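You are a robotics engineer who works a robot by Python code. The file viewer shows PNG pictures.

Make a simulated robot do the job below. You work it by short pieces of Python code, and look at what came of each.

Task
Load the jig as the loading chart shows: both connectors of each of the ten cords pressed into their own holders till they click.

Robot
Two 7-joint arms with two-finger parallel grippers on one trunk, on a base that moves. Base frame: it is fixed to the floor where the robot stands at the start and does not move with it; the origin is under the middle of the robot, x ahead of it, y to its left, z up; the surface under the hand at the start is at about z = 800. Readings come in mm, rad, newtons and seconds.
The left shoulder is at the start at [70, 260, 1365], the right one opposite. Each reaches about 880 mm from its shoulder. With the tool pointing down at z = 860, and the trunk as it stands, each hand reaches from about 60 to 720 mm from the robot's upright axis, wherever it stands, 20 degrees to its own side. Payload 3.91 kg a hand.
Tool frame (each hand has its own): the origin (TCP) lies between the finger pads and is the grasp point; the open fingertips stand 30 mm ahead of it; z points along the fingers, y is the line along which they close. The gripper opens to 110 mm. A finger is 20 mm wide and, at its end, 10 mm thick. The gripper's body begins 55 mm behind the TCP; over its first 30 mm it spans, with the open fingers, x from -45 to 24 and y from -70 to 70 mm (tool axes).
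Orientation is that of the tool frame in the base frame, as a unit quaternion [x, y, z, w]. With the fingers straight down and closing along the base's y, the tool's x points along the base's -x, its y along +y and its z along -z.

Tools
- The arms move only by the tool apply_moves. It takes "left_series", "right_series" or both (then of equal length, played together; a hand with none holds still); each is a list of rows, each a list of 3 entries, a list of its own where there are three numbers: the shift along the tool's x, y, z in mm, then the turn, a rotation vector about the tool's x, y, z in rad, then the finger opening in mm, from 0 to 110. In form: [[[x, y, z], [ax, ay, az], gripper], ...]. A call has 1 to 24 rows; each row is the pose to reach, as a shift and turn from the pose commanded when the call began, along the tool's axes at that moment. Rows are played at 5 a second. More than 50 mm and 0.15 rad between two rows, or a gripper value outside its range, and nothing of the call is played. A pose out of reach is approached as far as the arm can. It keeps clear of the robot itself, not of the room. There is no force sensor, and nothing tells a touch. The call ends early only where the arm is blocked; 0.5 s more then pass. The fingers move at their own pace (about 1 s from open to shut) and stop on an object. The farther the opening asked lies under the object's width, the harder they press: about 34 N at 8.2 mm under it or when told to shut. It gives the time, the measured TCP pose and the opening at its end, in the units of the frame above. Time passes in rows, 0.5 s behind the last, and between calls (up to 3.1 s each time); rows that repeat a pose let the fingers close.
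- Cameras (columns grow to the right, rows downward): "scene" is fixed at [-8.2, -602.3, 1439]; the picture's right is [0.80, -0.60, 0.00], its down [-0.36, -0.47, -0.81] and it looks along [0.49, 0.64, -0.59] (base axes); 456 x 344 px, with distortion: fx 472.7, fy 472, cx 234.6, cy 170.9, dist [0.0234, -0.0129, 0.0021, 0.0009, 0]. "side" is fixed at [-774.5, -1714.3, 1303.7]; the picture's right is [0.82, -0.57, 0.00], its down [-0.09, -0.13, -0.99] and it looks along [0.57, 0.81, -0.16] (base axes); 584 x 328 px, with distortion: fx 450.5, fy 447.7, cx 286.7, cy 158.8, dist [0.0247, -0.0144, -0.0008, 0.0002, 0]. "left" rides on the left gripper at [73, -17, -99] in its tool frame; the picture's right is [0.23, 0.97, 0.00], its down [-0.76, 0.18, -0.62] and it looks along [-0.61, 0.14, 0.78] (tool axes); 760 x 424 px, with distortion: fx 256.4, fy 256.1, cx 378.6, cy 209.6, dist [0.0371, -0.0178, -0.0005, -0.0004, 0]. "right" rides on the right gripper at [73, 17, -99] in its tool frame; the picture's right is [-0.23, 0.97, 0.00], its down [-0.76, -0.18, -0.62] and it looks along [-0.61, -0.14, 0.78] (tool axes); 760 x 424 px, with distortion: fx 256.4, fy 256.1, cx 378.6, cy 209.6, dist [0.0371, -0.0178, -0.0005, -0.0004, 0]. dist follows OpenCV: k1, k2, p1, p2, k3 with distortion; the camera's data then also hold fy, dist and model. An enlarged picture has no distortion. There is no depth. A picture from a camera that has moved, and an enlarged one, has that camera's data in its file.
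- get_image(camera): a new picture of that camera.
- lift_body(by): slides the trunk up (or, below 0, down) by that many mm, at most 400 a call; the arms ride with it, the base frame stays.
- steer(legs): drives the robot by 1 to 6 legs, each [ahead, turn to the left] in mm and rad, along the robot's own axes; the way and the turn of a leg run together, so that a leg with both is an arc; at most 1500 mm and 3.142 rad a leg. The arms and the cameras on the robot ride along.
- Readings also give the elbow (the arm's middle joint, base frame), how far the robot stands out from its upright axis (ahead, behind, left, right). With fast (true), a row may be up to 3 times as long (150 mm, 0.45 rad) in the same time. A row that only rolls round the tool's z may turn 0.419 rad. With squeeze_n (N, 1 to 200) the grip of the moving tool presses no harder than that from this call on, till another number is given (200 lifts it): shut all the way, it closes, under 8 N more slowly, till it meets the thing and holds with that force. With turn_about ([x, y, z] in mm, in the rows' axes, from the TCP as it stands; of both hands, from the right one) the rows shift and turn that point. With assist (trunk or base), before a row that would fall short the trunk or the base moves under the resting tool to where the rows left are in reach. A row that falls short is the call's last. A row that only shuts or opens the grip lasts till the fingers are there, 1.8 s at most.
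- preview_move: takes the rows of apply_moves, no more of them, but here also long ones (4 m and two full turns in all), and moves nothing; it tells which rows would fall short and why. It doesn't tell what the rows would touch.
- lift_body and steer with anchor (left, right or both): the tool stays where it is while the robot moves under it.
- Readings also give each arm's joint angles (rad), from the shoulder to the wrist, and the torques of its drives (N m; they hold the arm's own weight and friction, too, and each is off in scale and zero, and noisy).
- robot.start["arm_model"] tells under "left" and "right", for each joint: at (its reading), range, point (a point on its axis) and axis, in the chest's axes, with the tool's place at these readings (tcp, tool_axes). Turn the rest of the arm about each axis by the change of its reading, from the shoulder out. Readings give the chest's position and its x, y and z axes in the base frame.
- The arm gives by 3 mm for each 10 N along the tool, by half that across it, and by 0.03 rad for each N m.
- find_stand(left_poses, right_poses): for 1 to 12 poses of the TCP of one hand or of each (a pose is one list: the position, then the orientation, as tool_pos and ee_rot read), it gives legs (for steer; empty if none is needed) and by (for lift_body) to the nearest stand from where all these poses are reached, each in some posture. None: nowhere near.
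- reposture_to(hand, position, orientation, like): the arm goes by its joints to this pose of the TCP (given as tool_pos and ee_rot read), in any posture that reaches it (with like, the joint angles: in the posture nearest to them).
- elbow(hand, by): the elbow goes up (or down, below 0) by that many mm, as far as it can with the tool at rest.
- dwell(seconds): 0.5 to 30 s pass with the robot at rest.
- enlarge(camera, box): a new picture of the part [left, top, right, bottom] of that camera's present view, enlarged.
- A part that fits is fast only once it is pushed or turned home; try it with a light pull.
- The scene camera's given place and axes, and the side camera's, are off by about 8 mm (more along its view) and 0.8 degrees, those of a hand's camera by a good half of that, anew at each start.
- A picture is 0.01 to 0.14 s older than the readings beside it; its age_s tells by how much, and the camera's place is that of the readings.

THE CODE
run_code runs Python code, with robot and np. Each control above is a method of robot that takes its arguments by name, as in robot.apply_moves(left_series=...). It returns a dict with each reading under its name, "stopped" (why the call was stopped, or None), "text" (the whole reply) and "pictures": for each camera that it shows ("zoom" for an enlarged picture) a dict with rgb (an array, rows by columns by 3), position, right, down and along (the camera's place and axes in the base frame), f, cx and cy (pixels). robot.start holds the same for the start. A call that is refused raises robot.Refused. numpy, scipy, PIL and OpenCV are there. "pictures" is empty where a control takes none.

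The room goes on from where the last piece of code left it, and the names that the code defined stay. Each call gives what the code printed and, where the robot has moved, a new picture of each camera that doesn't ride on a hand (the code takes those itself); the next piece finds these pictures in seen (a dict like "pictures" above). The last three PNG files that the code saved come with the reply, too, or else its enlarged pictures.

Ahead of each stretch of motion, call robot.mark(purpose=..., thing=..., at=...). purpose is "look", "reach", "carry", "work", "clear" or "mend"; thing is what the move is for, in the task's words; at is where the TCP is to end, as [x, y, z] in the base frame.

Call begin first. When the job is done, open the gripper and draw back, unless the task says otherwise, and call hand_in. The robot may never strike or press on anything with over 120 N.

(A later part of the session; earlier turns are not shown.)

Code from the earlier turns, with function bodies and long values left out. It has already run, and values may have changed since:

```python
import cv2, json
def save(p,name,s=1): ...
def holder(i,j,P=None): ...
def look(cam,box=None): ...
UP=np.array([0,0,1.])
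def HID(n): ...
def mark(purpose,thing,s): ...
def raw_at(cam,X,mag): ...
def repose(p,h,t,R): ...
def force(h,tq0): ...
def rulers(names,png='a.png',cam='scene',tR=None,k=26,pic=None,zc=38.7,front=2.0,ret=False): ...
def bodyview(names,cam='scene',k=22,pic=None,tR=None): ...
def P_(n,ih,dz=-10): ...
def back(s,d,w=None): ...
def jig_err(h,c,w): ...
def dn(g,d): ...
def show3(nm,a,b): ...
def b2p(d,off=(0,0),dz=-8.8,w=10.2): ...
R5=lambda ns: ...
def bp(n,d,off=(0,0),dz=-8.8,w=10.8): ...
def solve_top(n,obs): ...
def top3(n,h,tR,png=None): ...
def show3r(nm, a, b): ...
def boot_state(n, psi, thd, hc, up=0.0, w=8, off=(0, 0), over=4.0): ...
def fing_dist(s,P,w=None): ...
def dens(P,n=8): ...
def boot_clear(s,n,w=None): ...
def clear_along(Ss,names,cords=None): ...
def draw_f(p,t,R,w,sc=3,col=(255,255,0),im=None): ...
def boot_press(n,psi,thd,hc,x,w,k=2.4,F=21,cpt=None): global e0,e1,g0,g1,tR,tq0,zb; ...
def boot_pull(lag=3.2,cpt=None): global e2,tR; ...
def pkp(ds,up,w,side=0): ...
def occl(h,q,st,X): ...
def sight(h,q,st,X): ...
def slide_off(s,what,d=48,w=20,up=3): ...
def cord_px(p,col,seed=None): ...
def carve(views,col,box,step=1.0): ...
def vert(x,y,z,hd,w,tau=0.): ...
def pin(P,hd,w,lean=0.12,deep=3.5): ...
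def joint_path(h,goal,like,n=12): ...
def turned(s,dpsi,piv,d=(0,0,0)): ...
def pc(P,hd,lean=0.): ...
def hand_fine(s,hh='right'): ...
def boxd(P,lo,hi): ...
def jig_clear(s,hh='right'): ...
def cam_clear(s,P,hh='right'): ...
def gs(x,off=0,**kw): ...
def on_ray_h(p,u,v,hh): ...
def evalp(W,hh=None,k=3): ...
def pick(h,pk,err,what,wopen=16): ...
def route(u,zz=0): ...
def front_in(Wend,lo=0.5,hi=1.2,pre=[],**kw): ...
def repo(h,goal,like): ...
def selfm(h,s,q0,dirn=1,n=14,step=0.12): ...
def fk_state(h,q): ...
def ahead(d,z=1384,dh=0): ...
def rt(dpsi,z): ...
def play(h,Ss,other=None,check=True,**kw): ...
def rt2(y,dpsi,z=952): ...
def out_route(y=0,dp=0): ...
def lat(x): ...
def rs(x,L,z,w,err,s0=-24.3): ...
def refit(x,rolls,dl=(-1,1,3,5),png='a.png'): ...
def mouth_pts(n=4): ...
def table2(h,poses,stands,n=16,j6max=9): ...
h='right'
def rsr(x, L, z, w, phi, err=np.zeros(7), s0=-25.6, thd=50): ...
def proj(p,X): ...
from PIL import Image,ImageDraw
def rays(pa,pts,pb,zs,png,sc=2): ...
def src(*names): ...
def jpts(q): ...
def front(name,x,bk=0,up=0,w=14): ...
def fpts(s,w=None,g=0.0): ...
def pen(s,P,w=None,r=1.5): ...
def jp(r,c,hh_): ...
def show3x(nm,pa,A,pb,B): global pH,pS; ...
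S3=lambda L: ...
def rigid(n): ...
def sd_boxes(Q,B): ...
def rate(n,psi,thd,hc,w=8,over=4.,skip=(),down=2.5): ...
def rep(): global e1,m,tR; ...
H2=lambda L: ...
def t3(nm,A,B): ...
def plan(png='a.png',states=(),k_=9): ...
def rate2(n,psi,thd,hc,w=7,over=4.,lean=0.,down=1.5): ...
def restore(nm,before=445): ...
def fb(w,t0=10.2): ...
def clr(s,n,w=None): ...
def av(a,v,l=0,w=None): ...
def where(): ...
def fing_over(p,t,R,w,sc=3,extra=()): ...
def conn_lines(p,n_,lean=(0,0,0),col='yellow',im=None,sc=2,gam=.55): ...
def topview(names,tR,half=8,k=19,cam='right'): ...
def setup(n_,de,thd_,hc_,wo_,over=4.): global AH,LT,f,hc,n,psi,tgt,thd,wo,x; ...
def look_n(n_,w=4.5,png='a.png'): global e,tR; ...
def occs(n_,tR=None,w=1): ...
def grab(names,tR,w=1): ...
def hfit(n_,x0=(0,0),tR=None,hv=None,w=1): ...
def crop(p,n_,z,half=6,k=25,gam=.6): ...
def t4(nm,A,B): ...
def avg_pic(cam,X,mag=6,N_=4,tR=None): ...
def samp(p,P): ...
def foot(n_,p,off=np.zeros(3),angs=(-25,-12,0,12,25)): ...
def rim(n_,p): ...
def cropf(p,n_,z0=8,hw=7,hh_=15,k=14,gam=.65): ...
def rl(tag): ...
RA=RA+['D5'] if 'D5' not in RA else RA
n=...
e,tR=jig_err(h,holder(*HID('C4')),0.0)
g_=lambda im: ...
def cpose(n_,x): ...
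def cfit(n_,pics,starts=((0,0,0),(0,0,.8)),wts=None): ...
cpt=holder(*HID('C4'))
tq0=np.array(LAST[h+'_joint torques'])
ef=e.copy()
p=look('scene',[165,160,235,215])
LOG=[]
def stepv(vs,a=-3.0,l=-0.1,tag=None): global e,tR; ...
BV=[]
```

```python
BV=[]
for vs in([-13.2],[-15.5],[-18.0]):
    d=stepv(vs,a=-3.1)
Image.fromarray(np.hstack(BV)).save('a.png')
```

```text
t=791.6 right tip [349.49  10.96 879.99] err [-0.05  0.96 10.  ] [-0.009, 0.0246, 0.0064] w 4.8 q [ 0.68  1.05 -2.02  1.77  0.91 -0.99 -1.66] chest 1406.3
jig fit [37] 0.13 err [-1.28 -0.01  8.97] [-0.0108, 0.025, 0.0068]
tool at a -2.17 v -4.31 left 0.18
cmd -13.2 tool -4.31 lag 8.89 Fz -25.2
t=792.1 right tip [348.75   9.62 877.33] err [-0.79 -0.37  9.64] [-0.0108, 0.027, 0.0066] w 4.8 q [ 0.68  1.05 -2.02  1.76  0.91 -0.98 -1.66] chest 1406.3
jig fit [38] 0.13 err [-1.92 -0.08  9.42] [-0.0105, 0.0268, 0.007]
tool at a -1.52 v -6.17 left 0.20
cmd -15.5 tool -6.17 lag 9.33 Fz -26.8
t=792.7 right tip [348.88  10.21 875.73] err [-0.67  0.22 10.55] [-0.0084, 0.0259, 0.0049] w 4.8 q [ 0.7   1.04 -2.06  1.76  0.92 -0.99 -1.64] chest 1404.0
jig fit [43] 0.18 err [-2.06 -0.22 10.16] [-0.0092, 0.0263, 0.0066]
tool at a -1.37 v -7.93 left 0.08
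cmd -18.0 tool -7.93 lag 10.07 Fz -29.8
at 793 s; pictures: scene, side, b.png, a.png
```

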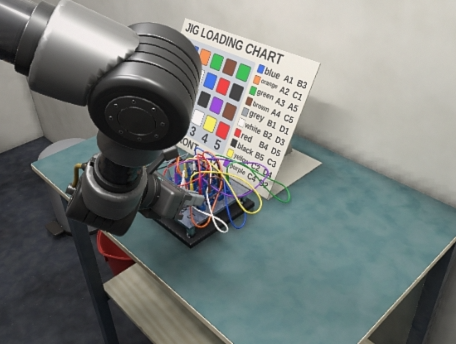

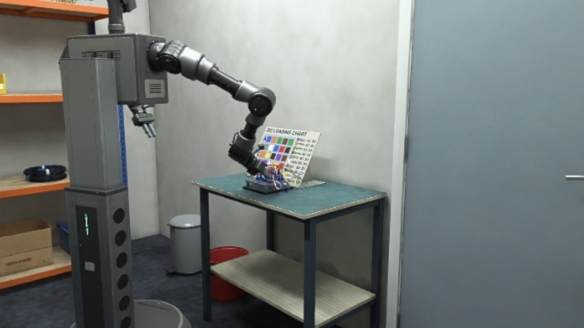

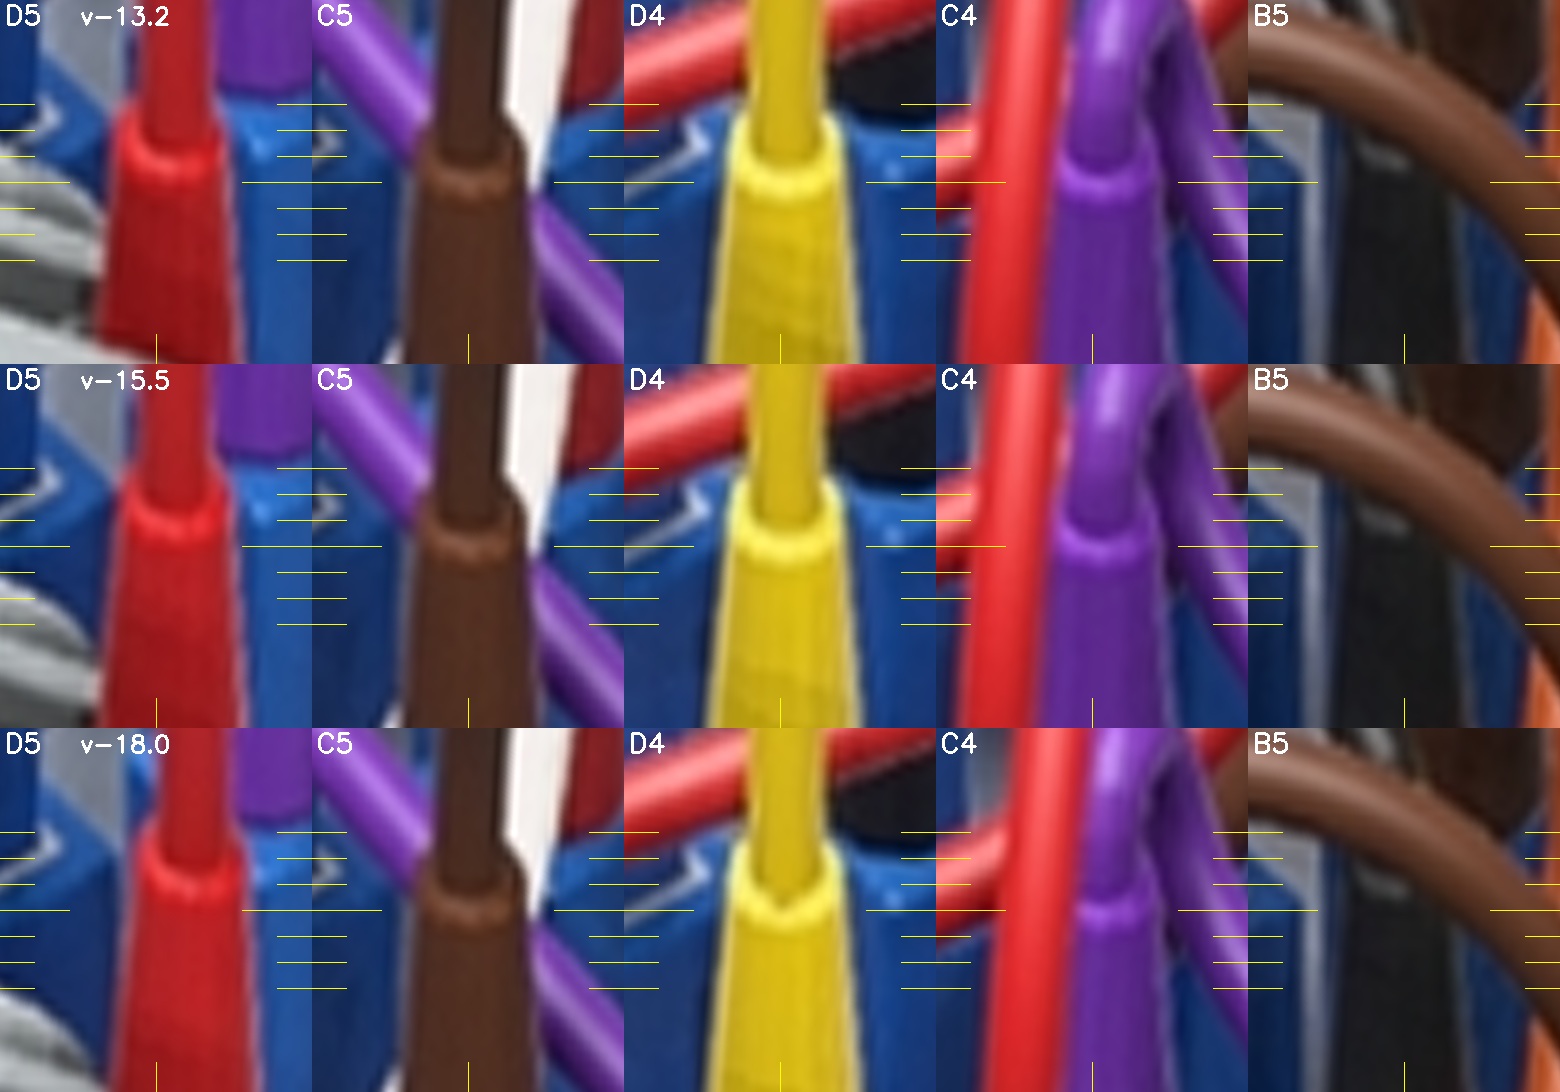

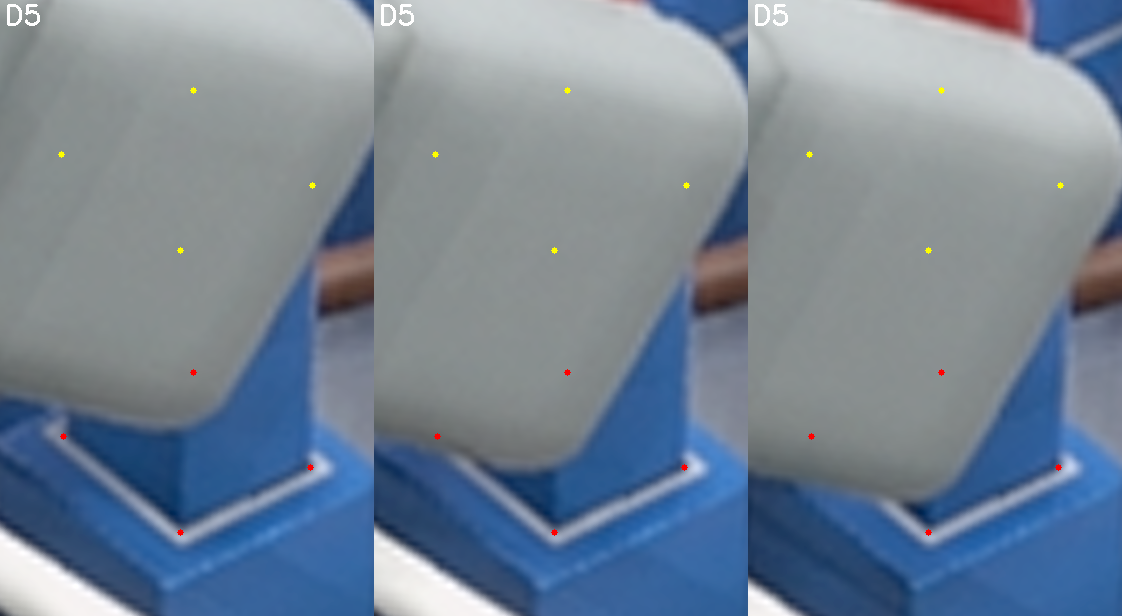

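```python
def two(names,png='a.png'):
    a_=rulers(names,cam='right',tR=tR,ret=True);b_=rulers(names,ret=True);c_=rulers(names,cam='side',ret=True)
    Image.fromarray(np.vstack([g_(a_),g_(b_),g_(c_)])).save(png)
    Cc=repose(raw_at(h,holder(*HID(names[0])),5),h,*tR)['position'];print('cam',Cc);return Cc
Cc=two(['D5','D4','C4','C5','B5']);CS=look('scene')['position'];print(CS)
```

```text
cam [ 289.71  -15.33 1003.68]
[  -6.57 -598.51 1441.41]
at 793 s; pictures: a.png
```

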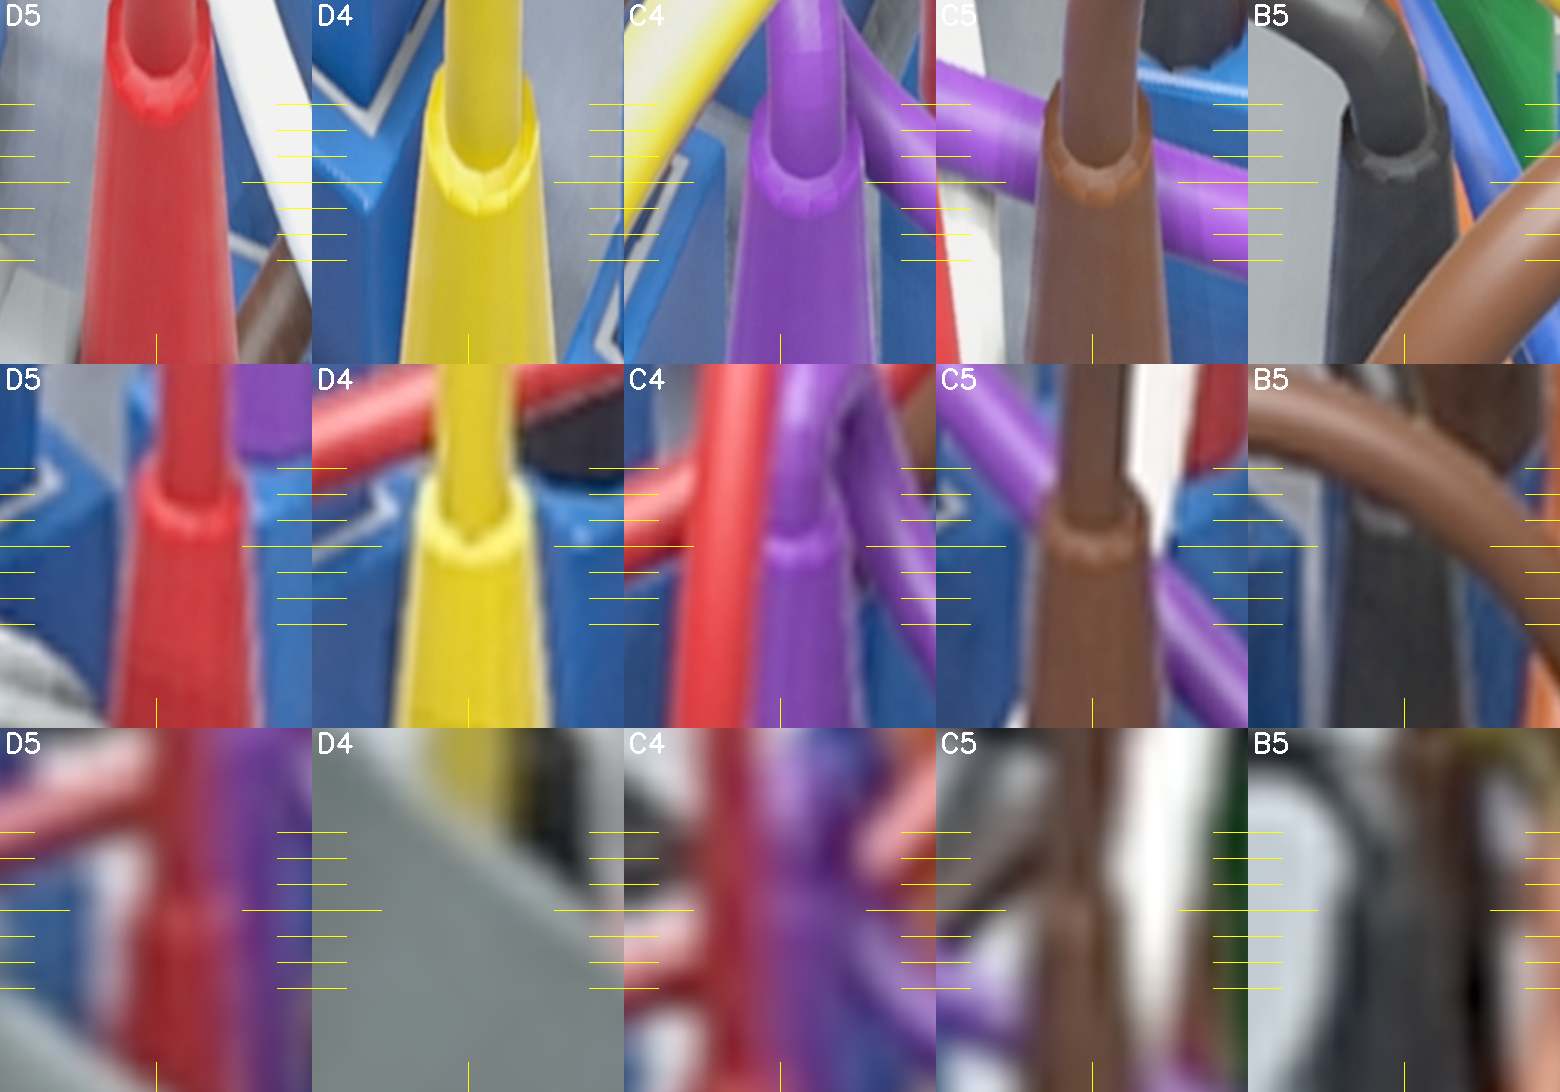

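```python
for n_,oh,os_ in(('D5',(-0.05,3.3),(1.35,1.0)),('D4',(0.35,-0.1),(0.15,0.0)),('C4',(0.85,-0.3),(0.35,0.0)),('B5',(-0.5,0.8),(-0.55,1.0))):
    solve_top(n_,[(Cc,*oh),(CS,*os_)])
```

```text
D5 ahead 2.22 left 0.65 up -0.44 res [-0.   -0.01  0.    0.  ]
D4 ahead -0.13 left -0.47 up 0.36 res [-0.02 -0.04  0.03  0.02]
C4 ahead -0.56 left -1.22 up 0.91 res [ 0.02  0.08 -0.04 -0.06]
B5 ahead -0.30 left 0.46 up 0.95 res [ 0.   -0.07  0.02  0.06]
at 793 s; pictures: none, as the robot has not moved
```

```python
play(h,[av(-2.0,-14,-0.3,0)-ef,av(-0.8,-10.5,-0.5,0)-ef,av(-0.1,-7.8,-0.5,0)-ef],check=False)
BV=[];print(force(h,tq0));e,tR=jig_err(h,cpt,5);d=where()
ST=[]
def both(n_,tag):
    a_=rulers([n_],cam='right',tR=tR,ret=True)[:,:312];b_=rulers([n_],ret=True)[:,:312];im=np.vstack([g_(a_),g_(b_)]).copy();cv2.putText(im,tag,(70,24),0,.8,(255,255,255),2)
    ST.append(im);Image.fromarray(np.hstack(ST[-5:])).save('c.png');print(tag,'cam',np.round(repose(raw_at(h,holder(*HID(n_)),5),h,*tR)['position'],1))
both('D5','unloaded')
d=stepv([-6,-4.3],a=0.1,l=-0.5);both('D5','pull3.5')
d=stepv([-3.2],a=0.2,l=-0.5);both('D5','pull4.6')
```

```text
t=793.6 right tip [345.81  10.93 876.53] err [-0.81  1.73  1.14] [-0.0055, 0.0021, 0.0024] w 4.8 q [ 0.7   1.06 -2.05  1.79  0.89 -1.   -1.64] chest 1405.0
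[ 1.74  1.41 -6.8 ]
jig fit [37] 0.09 err [-0.8   0.4   0.24] [-0.0056, 0.0024, 0.0029]
tool at a 0.30 v -7.64 left 0.13
unloaded cam [ 291.1  -14.9 1005.4]
t=794.5 right tip [346.26   9.79 875.12] err [-0.17  0.61 -3.76] [-0.0012, -0.0113, 0.0035] w 4.8 q [ 0.71  1.07 -2.04  1.8   0.84 -0.99 -1.62] chest 1405.2
jig fit [38] 0.12 err [-1.08  0.03 -3.17] [-0.0019, -0.0112, 0.0045]
tool at a 0.82 v -7.56 left -0.20
cmd -4.3 tool -7.56 lag -3.26 Fz 1.9
pull3.5 cam [ 292.5  -15.4 1006.3]
t=794.9 right tip [346.27   9.76 875.21] err [-0.06  0.59 -4.78] [-0.0026, -0.0131, 0.0026] w 4.8 q [ 0.71  1.07 -2.04  1.8   0.85 -1.   -1.62] chest 1404.4
jig fit [38] 0.17 err [-0.96  0.03 -4.14] [-0.0032, -0.0131, 0.0034]
tool at a 0.81 v -7.43 left -0.22
cmd -3.2 tool -7.43 lag -4.23 Fz 6.3
pull4.6 cam [ 292.8  -15.2 1006.5]
at 795 s; pictures: scene, side, b.png, c.png
```

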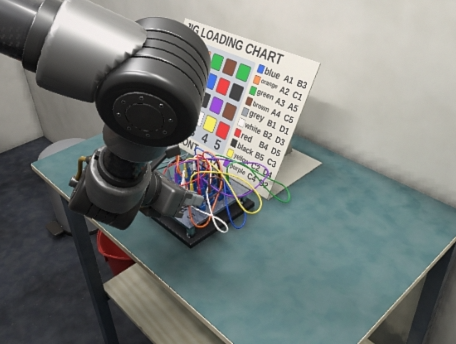

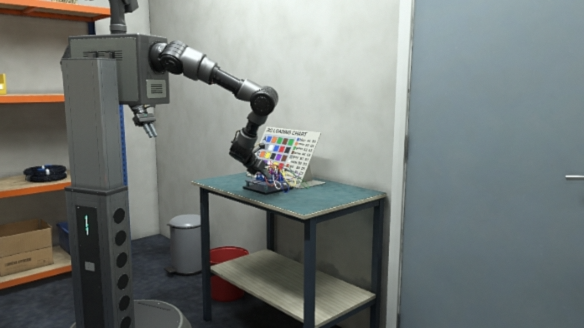

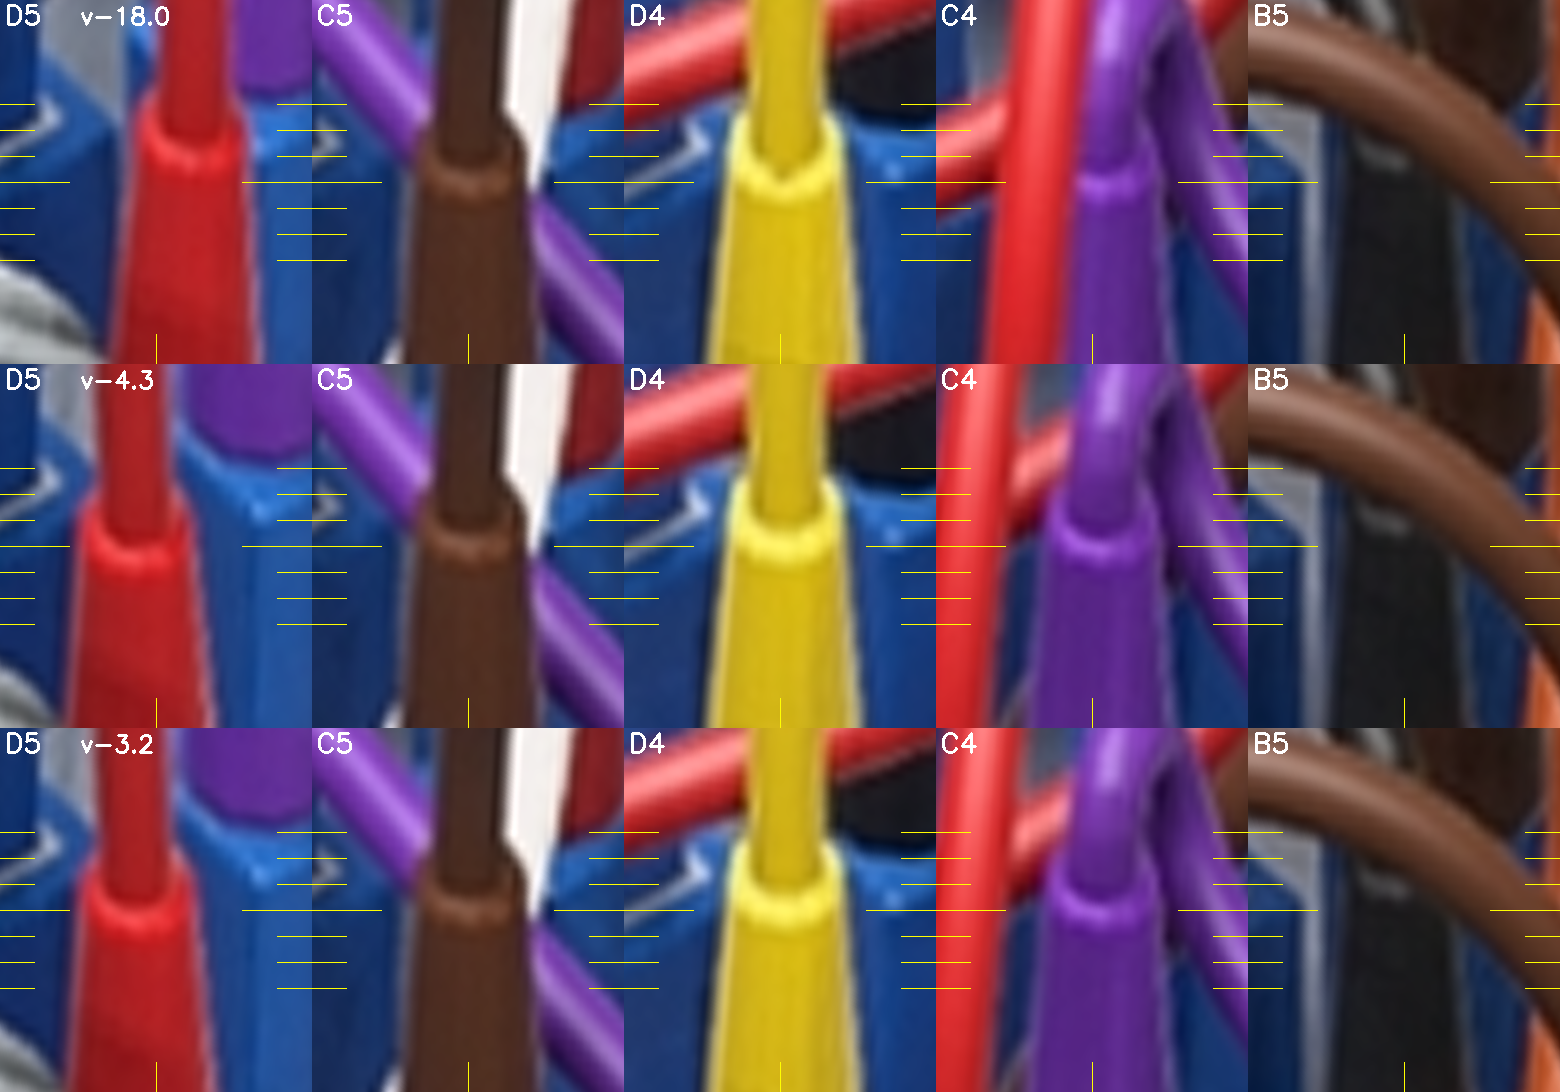

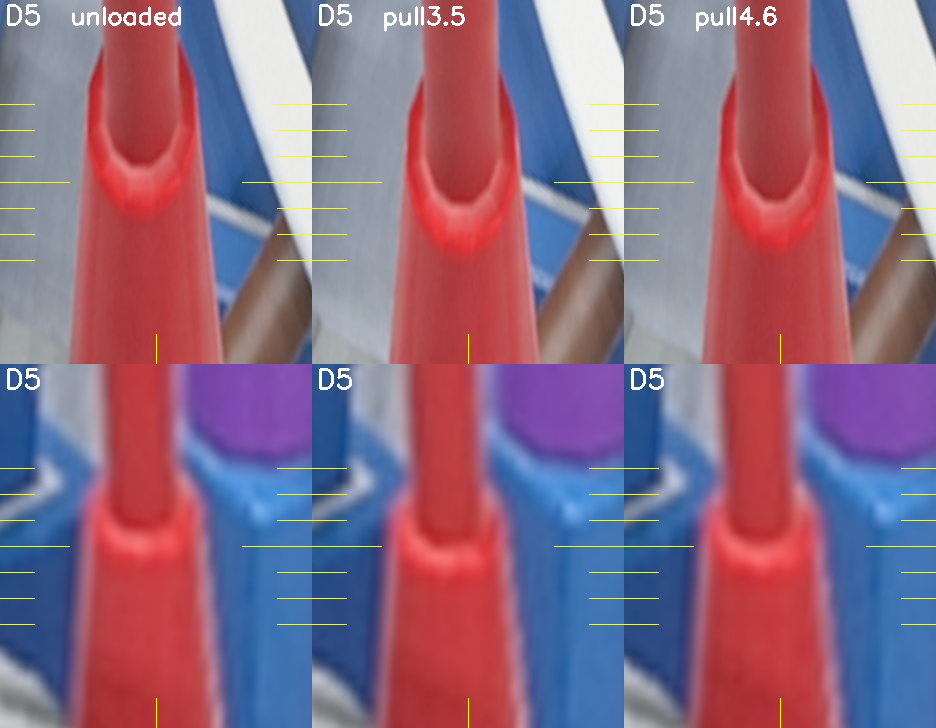

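```python
solve_top('D5',[([291.1,-14.9,1005.4],-0.75,0.0),(CS,-0.55,0.05)])
solve_top('D5',[([292.5,-15.4,1006.3],-0.4,-1.55),(CS,-0.8,-0.35)])
solve_top('D5',[([292.8,-15.2,1006.5],-0.35,-1.35),(CS,-0.8,-0.15)])
print(LOG)
```

```text
D5 ahead -0.03 left 0.79 up -0.38 res [-0.02 -0.09  0.04  0.04]
D5 ahead -0.94 left 0.13 up -0.00 res [ 0.01  0.05 -0.02 -0.02]
D5 ahead -0.97 left 0.08 up 0.25 res [ 0.01  0.03 -0.01 -0.01]
[(2.2, np.float64(4.4828627048169665), np.float64(-10.774691342123049)), (0.0, np.float64(3.5476237527715284), np.float64(-12.379261122590183)), (-2.0, np.float64(0.4037462306667976), np.float64(-9.413340869455691)), (-4.2, np.float64(-1.2167183119598803), np.float64(-13.419159530485816)), (-6.5, np.float64(-1.3713959916562999), np.float64(-16.80291305305197)), (-11.0, np.float64(-2.182475706511468), np.float64(-26.431908529634804)), (-13.2, np.float64(-4.314490741085024), np.float64(-25.156005751915952)), (-15.5, np.float64(-6.165017719168077), np.float64(-26.815658268345306)), (-18.0, np.float64(-7.92583437087751), np.float64(-29.77843899208497)), (-4.3, np.float64(-7.557889380566053), np.float64(1.9281077882977586)), (-3.2, np.float64(-7.428331799484226), np.float64(6.258395303835733))]
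at 795 s; pictures: none, as the robot has not moved
```

```python
s_=av(-0.4,-7.5,-0.6,0)-ef
play(h,[s_],check=False)
play(h,[s_,s_],check=False,squeeze_n=1)
print(force(h,tq0));e,tR=jig_err(h,cpt,6.5);d=where();both('D5','relaxed')
Image.fromarray(np.hstack([g_(rulers(['D5','D4','C4','C5','D2'],cam='right',tR=tR,ret=True))])).save('a.png')
```

```text
t=795.6 right tip [346.56  10.83 876.38] err [-0.37  1.69  0.69] [-0.0044, -0.0036, 0.0055] w 4.8 q [ 0.7   1.06 -2.04  1.79  0.87 -0.99 -1.63] chest 1404.8
t=796.7 right tip [346.34  11.08 876.29] err [-0.6   1.94  0.6 ] [-0.0042, -0.0052, 0.0053] w 5.8 q [ 0.7   1.07 -2.04  1.79  0.86 -0.99 -1.63] chest 1404.6
[ 4.37  1.17 -7.13]
jig fit [39] 0.09 err [-1.42  0.31  0.18] [-0.0043, -0.0051, 0.0051]
tool at a 0.62 v -7.41 left 0.02
relaxed cam [ 291.9  -15.2 1006. ]
at 797 s; pictures: scene, side, c.png, a.png
```

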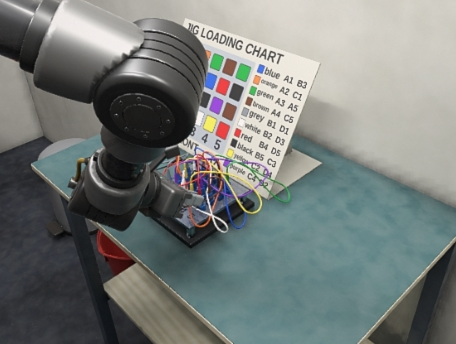

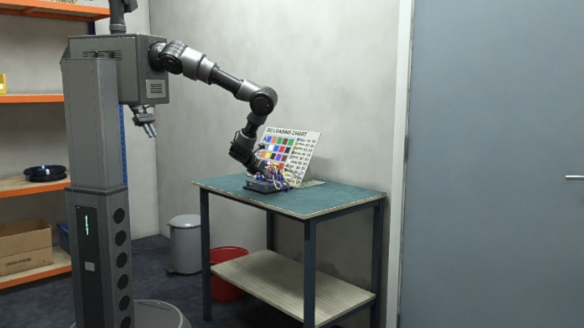

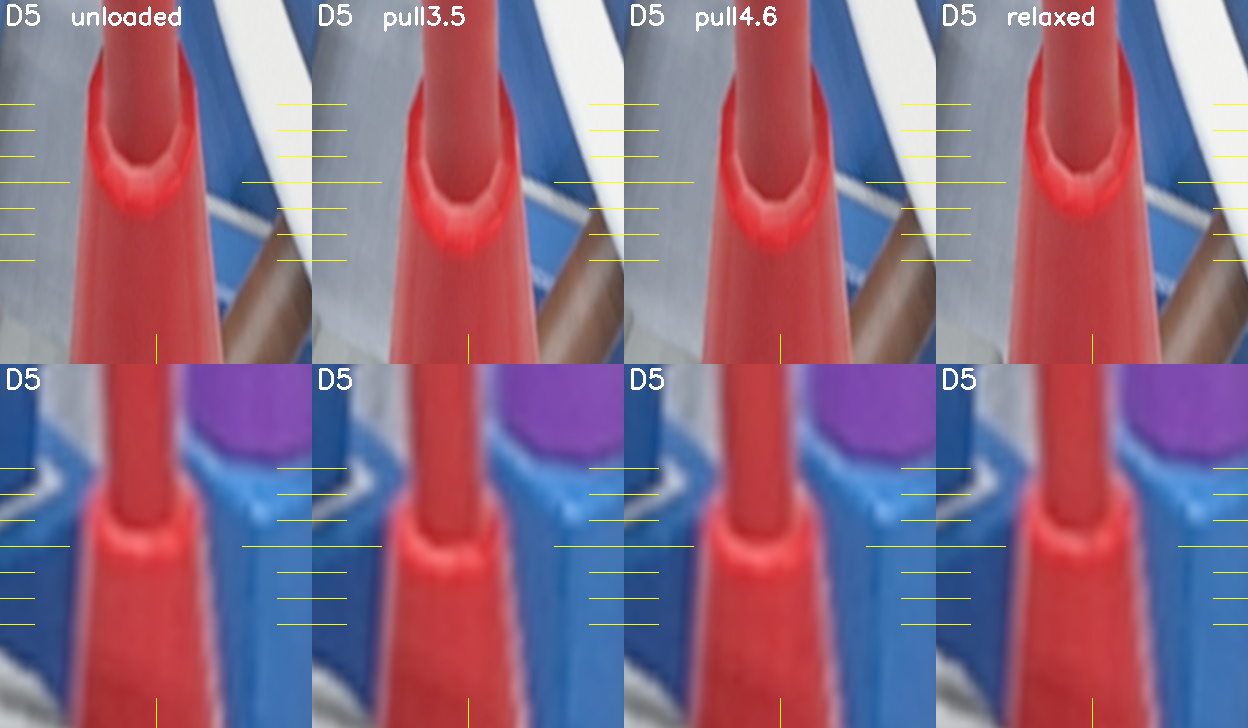

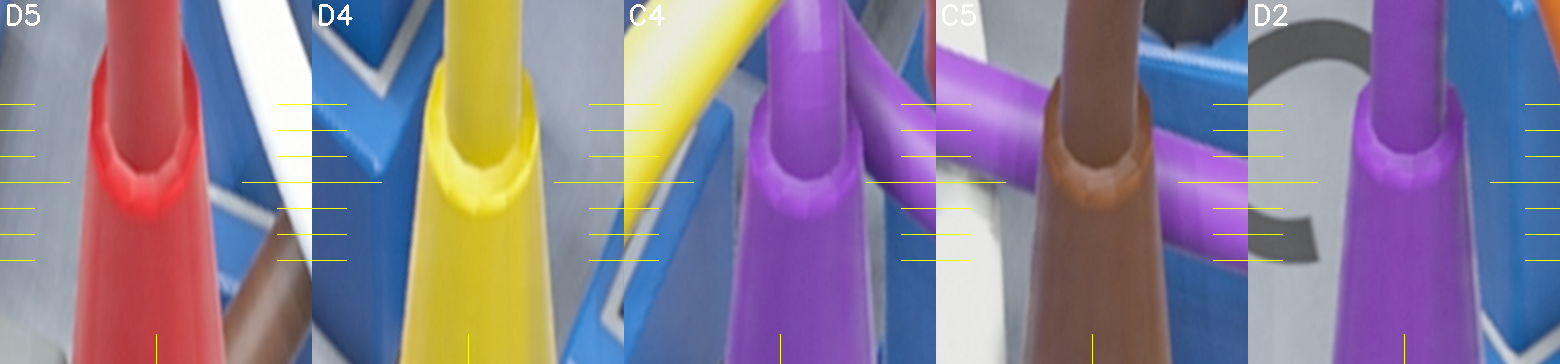

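```python
solve_top('D5',[([291.9,-15.2,1006.],-0.62,-0.2),(CS,-0.55,0.1)])
pl=look('left');print(pl['position'],pl['along'],proj(pl,holder(*HID('C3'))+30*UP));save(pl,'a.png',1.5)
src('show3r');src('plan');src('pen');src('clr')
```

```text
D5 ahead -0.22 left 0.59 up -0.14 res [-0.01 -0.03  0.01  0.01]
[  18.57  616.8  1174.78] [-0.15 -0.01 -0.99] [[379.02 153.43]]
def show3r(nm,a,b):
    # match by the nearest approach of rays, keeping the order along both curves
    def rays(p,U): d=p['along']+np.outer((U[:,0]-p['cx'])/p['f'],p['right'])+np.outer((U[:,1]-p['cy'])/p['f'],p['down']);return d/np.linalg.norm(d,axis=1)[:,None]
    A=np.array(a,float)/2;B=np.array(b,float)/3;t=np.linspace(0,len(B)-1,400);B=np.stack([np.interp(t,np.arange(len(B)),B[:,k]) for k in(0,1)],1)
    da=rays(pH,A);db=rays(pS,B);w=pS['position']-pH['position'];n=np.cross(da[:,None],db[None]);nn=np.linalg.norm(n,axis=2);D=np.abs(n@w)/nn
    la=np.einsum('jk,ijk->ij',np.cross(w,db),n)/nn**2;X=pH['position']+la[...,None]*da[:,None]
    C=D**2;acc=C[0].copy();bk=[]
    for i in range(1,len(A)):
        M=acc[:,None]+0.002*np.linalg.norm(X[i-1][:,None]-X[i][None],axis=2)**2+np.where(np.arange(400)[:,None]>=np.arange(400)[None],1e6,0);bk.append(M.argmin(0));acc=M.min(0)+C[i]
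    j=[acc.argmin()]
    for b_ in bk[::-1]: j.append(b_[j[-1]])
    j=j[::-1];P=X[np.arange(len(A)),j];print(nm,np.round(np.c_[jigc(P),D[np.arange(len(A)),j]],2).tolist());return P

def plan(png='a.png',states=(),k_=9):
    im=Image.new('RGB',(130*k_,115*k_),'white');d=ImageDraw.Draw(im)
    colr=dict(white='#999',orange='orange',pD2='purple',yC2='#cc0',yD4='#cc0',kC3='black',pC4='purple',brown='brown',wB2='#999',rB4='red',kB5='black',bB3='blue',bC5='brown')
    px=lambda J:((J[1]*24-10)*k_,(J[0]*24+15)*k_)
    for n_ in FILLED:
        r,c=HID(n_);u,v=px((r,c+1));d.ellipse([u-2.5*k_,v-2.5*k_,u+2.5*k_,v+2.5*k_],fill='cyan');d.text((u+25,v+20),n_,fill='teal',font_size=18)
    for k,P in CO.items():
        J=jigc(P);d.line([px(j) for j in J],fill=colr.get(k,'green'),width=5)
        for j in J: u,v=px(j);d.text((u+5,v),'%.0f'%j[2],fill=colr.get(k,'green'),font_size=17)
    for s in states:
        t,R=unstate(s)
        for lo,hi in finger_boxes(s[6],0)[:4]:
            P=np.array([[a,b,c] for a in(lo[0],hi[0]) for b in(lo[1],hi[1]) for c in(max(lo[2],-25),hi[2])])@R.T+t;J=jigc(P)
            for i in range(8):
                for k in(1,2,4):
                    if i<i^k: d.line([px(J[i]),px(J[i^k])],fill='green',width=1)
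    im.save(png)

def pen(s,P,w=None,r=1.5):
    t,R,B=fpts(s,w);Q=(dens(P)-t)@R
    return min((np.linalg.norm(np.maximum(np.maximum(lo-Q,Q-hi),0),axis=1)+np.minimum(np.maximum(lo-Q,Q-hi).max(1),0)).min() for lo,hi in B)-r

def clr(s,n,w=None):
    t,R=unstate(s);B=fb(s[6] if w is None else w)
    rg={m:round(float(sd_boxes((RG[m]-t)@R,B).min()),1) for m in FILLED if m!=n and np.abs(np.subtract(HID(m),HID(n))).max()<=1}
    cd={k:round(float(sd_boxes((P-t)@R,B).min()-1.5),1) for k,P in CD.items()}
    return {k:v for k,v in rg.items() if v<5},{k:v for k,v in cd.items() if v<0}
at 797 s; pictures: a.png
```

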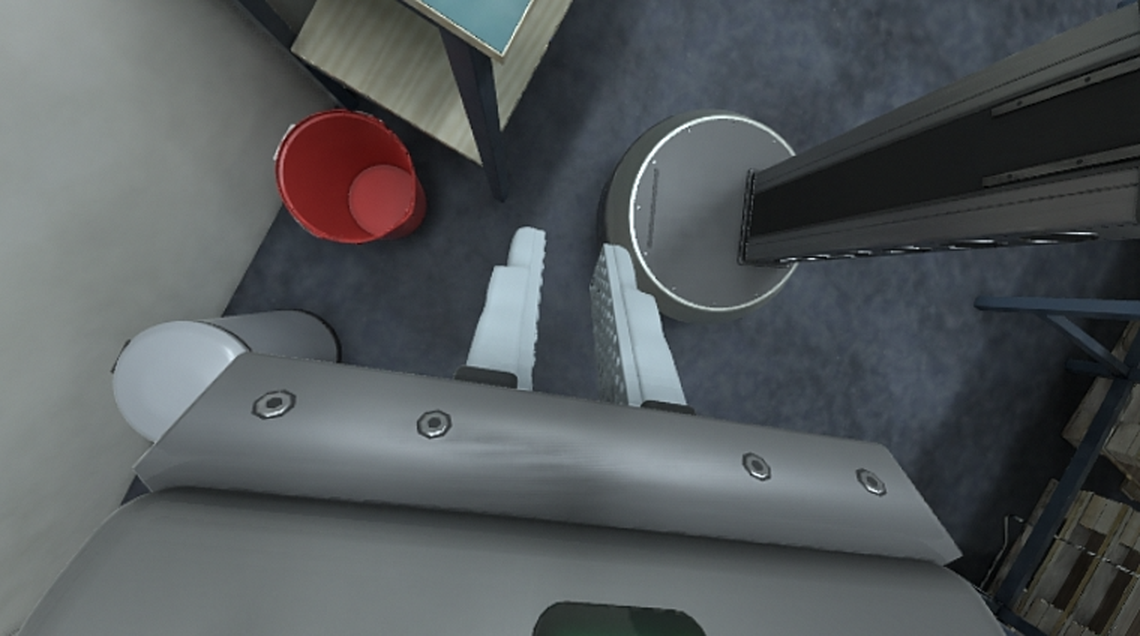

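```python
mark('clear','red connector',av(34,18,3))
play(h,[av(-0.4,-5.5,-0.6,0)-ef,av(-0.4,-2.5,-0.6,0)-ef,av(-0.4,-1.5,-0.6,0)-ef,av(-0.4,-1.5,-0.6,11)-ef],check=False)
e,tR=jig_err(h,cpt,11);d=where();both('D5','open')
```

```text
t=799.2 right tip [345.69  11.01 881.52] err [-1.24  1.87 -0.17] [-0.0013, -0.0059, 0.0038] w 11.4 q [ 0.71  1.08 -2.04  1.81  0.86 -1.   -1.64] chest 1404.6
jig fit [40] 0.12 err [-1.6   0.55 -1.14] [-0.0013, -0.0067, 0.0035]
tool at a 0.77 v -2.73 left 0.28
open cam [ 291.9  -14.9 1010.8]
at 799 s; pictures: scene, side, c.png
```

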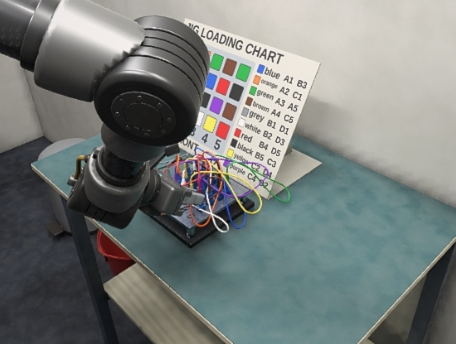

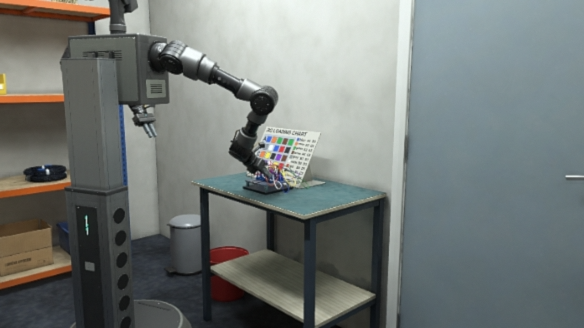

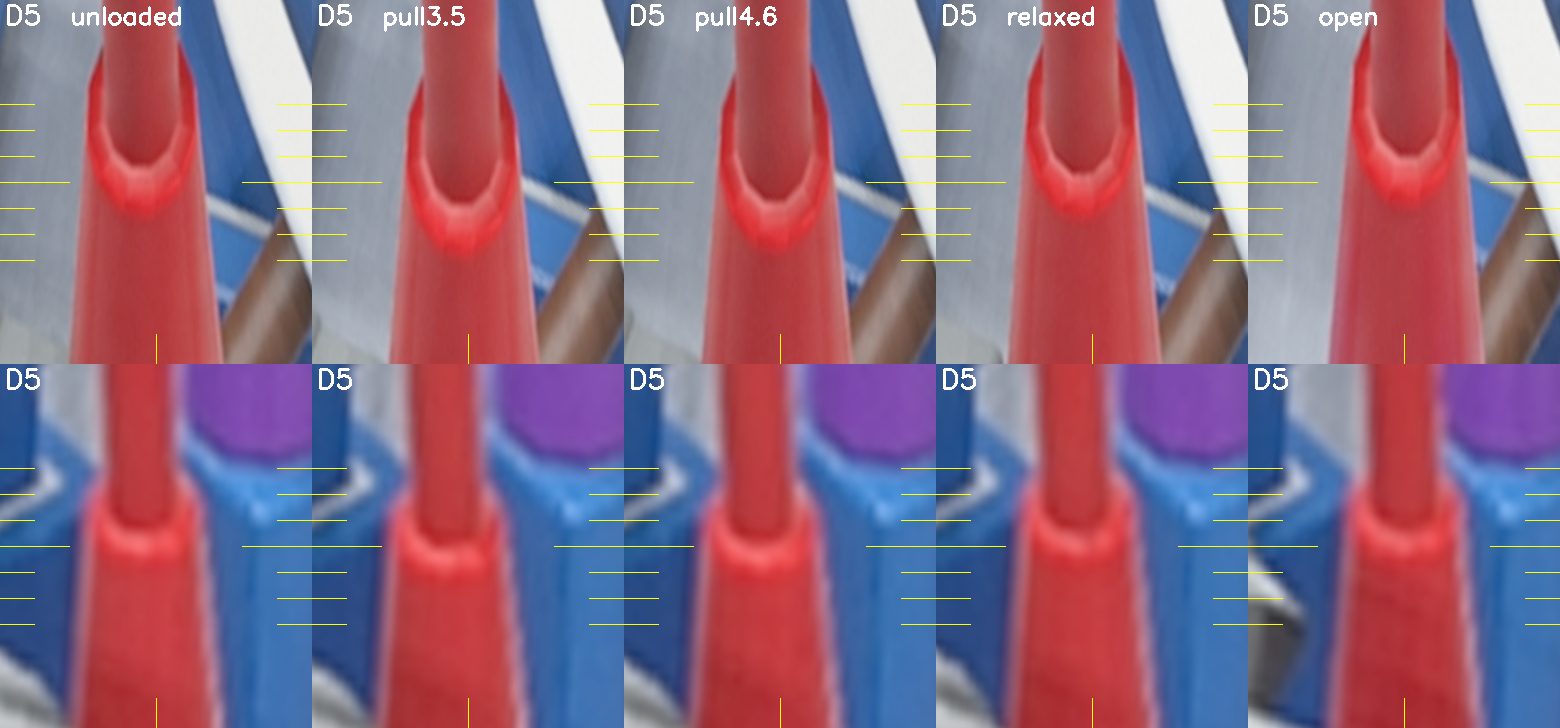

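```python
play(h,[av(2.5,0.5,-0.6,11)-ef,av(10,5,-0.6,11)-ef,av(20,11.5,0,11)-ef,av(29,18,2,11)-ef,av(33,22,5,11)-ef],squeeze_n=200)
e,tR=jig_err(h,holder(*HID('C3')),11)
N=sorted(RA)
im=rulers(N,cam='right',tR=tR,ret=True);Image.fromarray(g_(im)).save('a.png')
im=rulers(N,ret=True);Image.fromarray(g_(im)).save('b.png')
Cc=repose(raw_at(h,holder(*HID('C3')),5),h,*tR)['position'];print(Cc)
```

```text
t=800.6 right tip [313.42   9.57 904.85] err [ 0.33 -0.79 -0.33] [0.0007, -0.0085, 0.0024] w 11.4 q [ 0.66  1.08 -2.07  1.95  1.17 -1.04 -1.92] chest 1404.6
jig fit [56] 0.22 err [-1.17 -0.98 -0.01] [-0.0004, -0.0083, 0.0031]
[ 258.76  -15.21 1035.58]
at 801 s; pictures: scene, side, a.png, b.png
```

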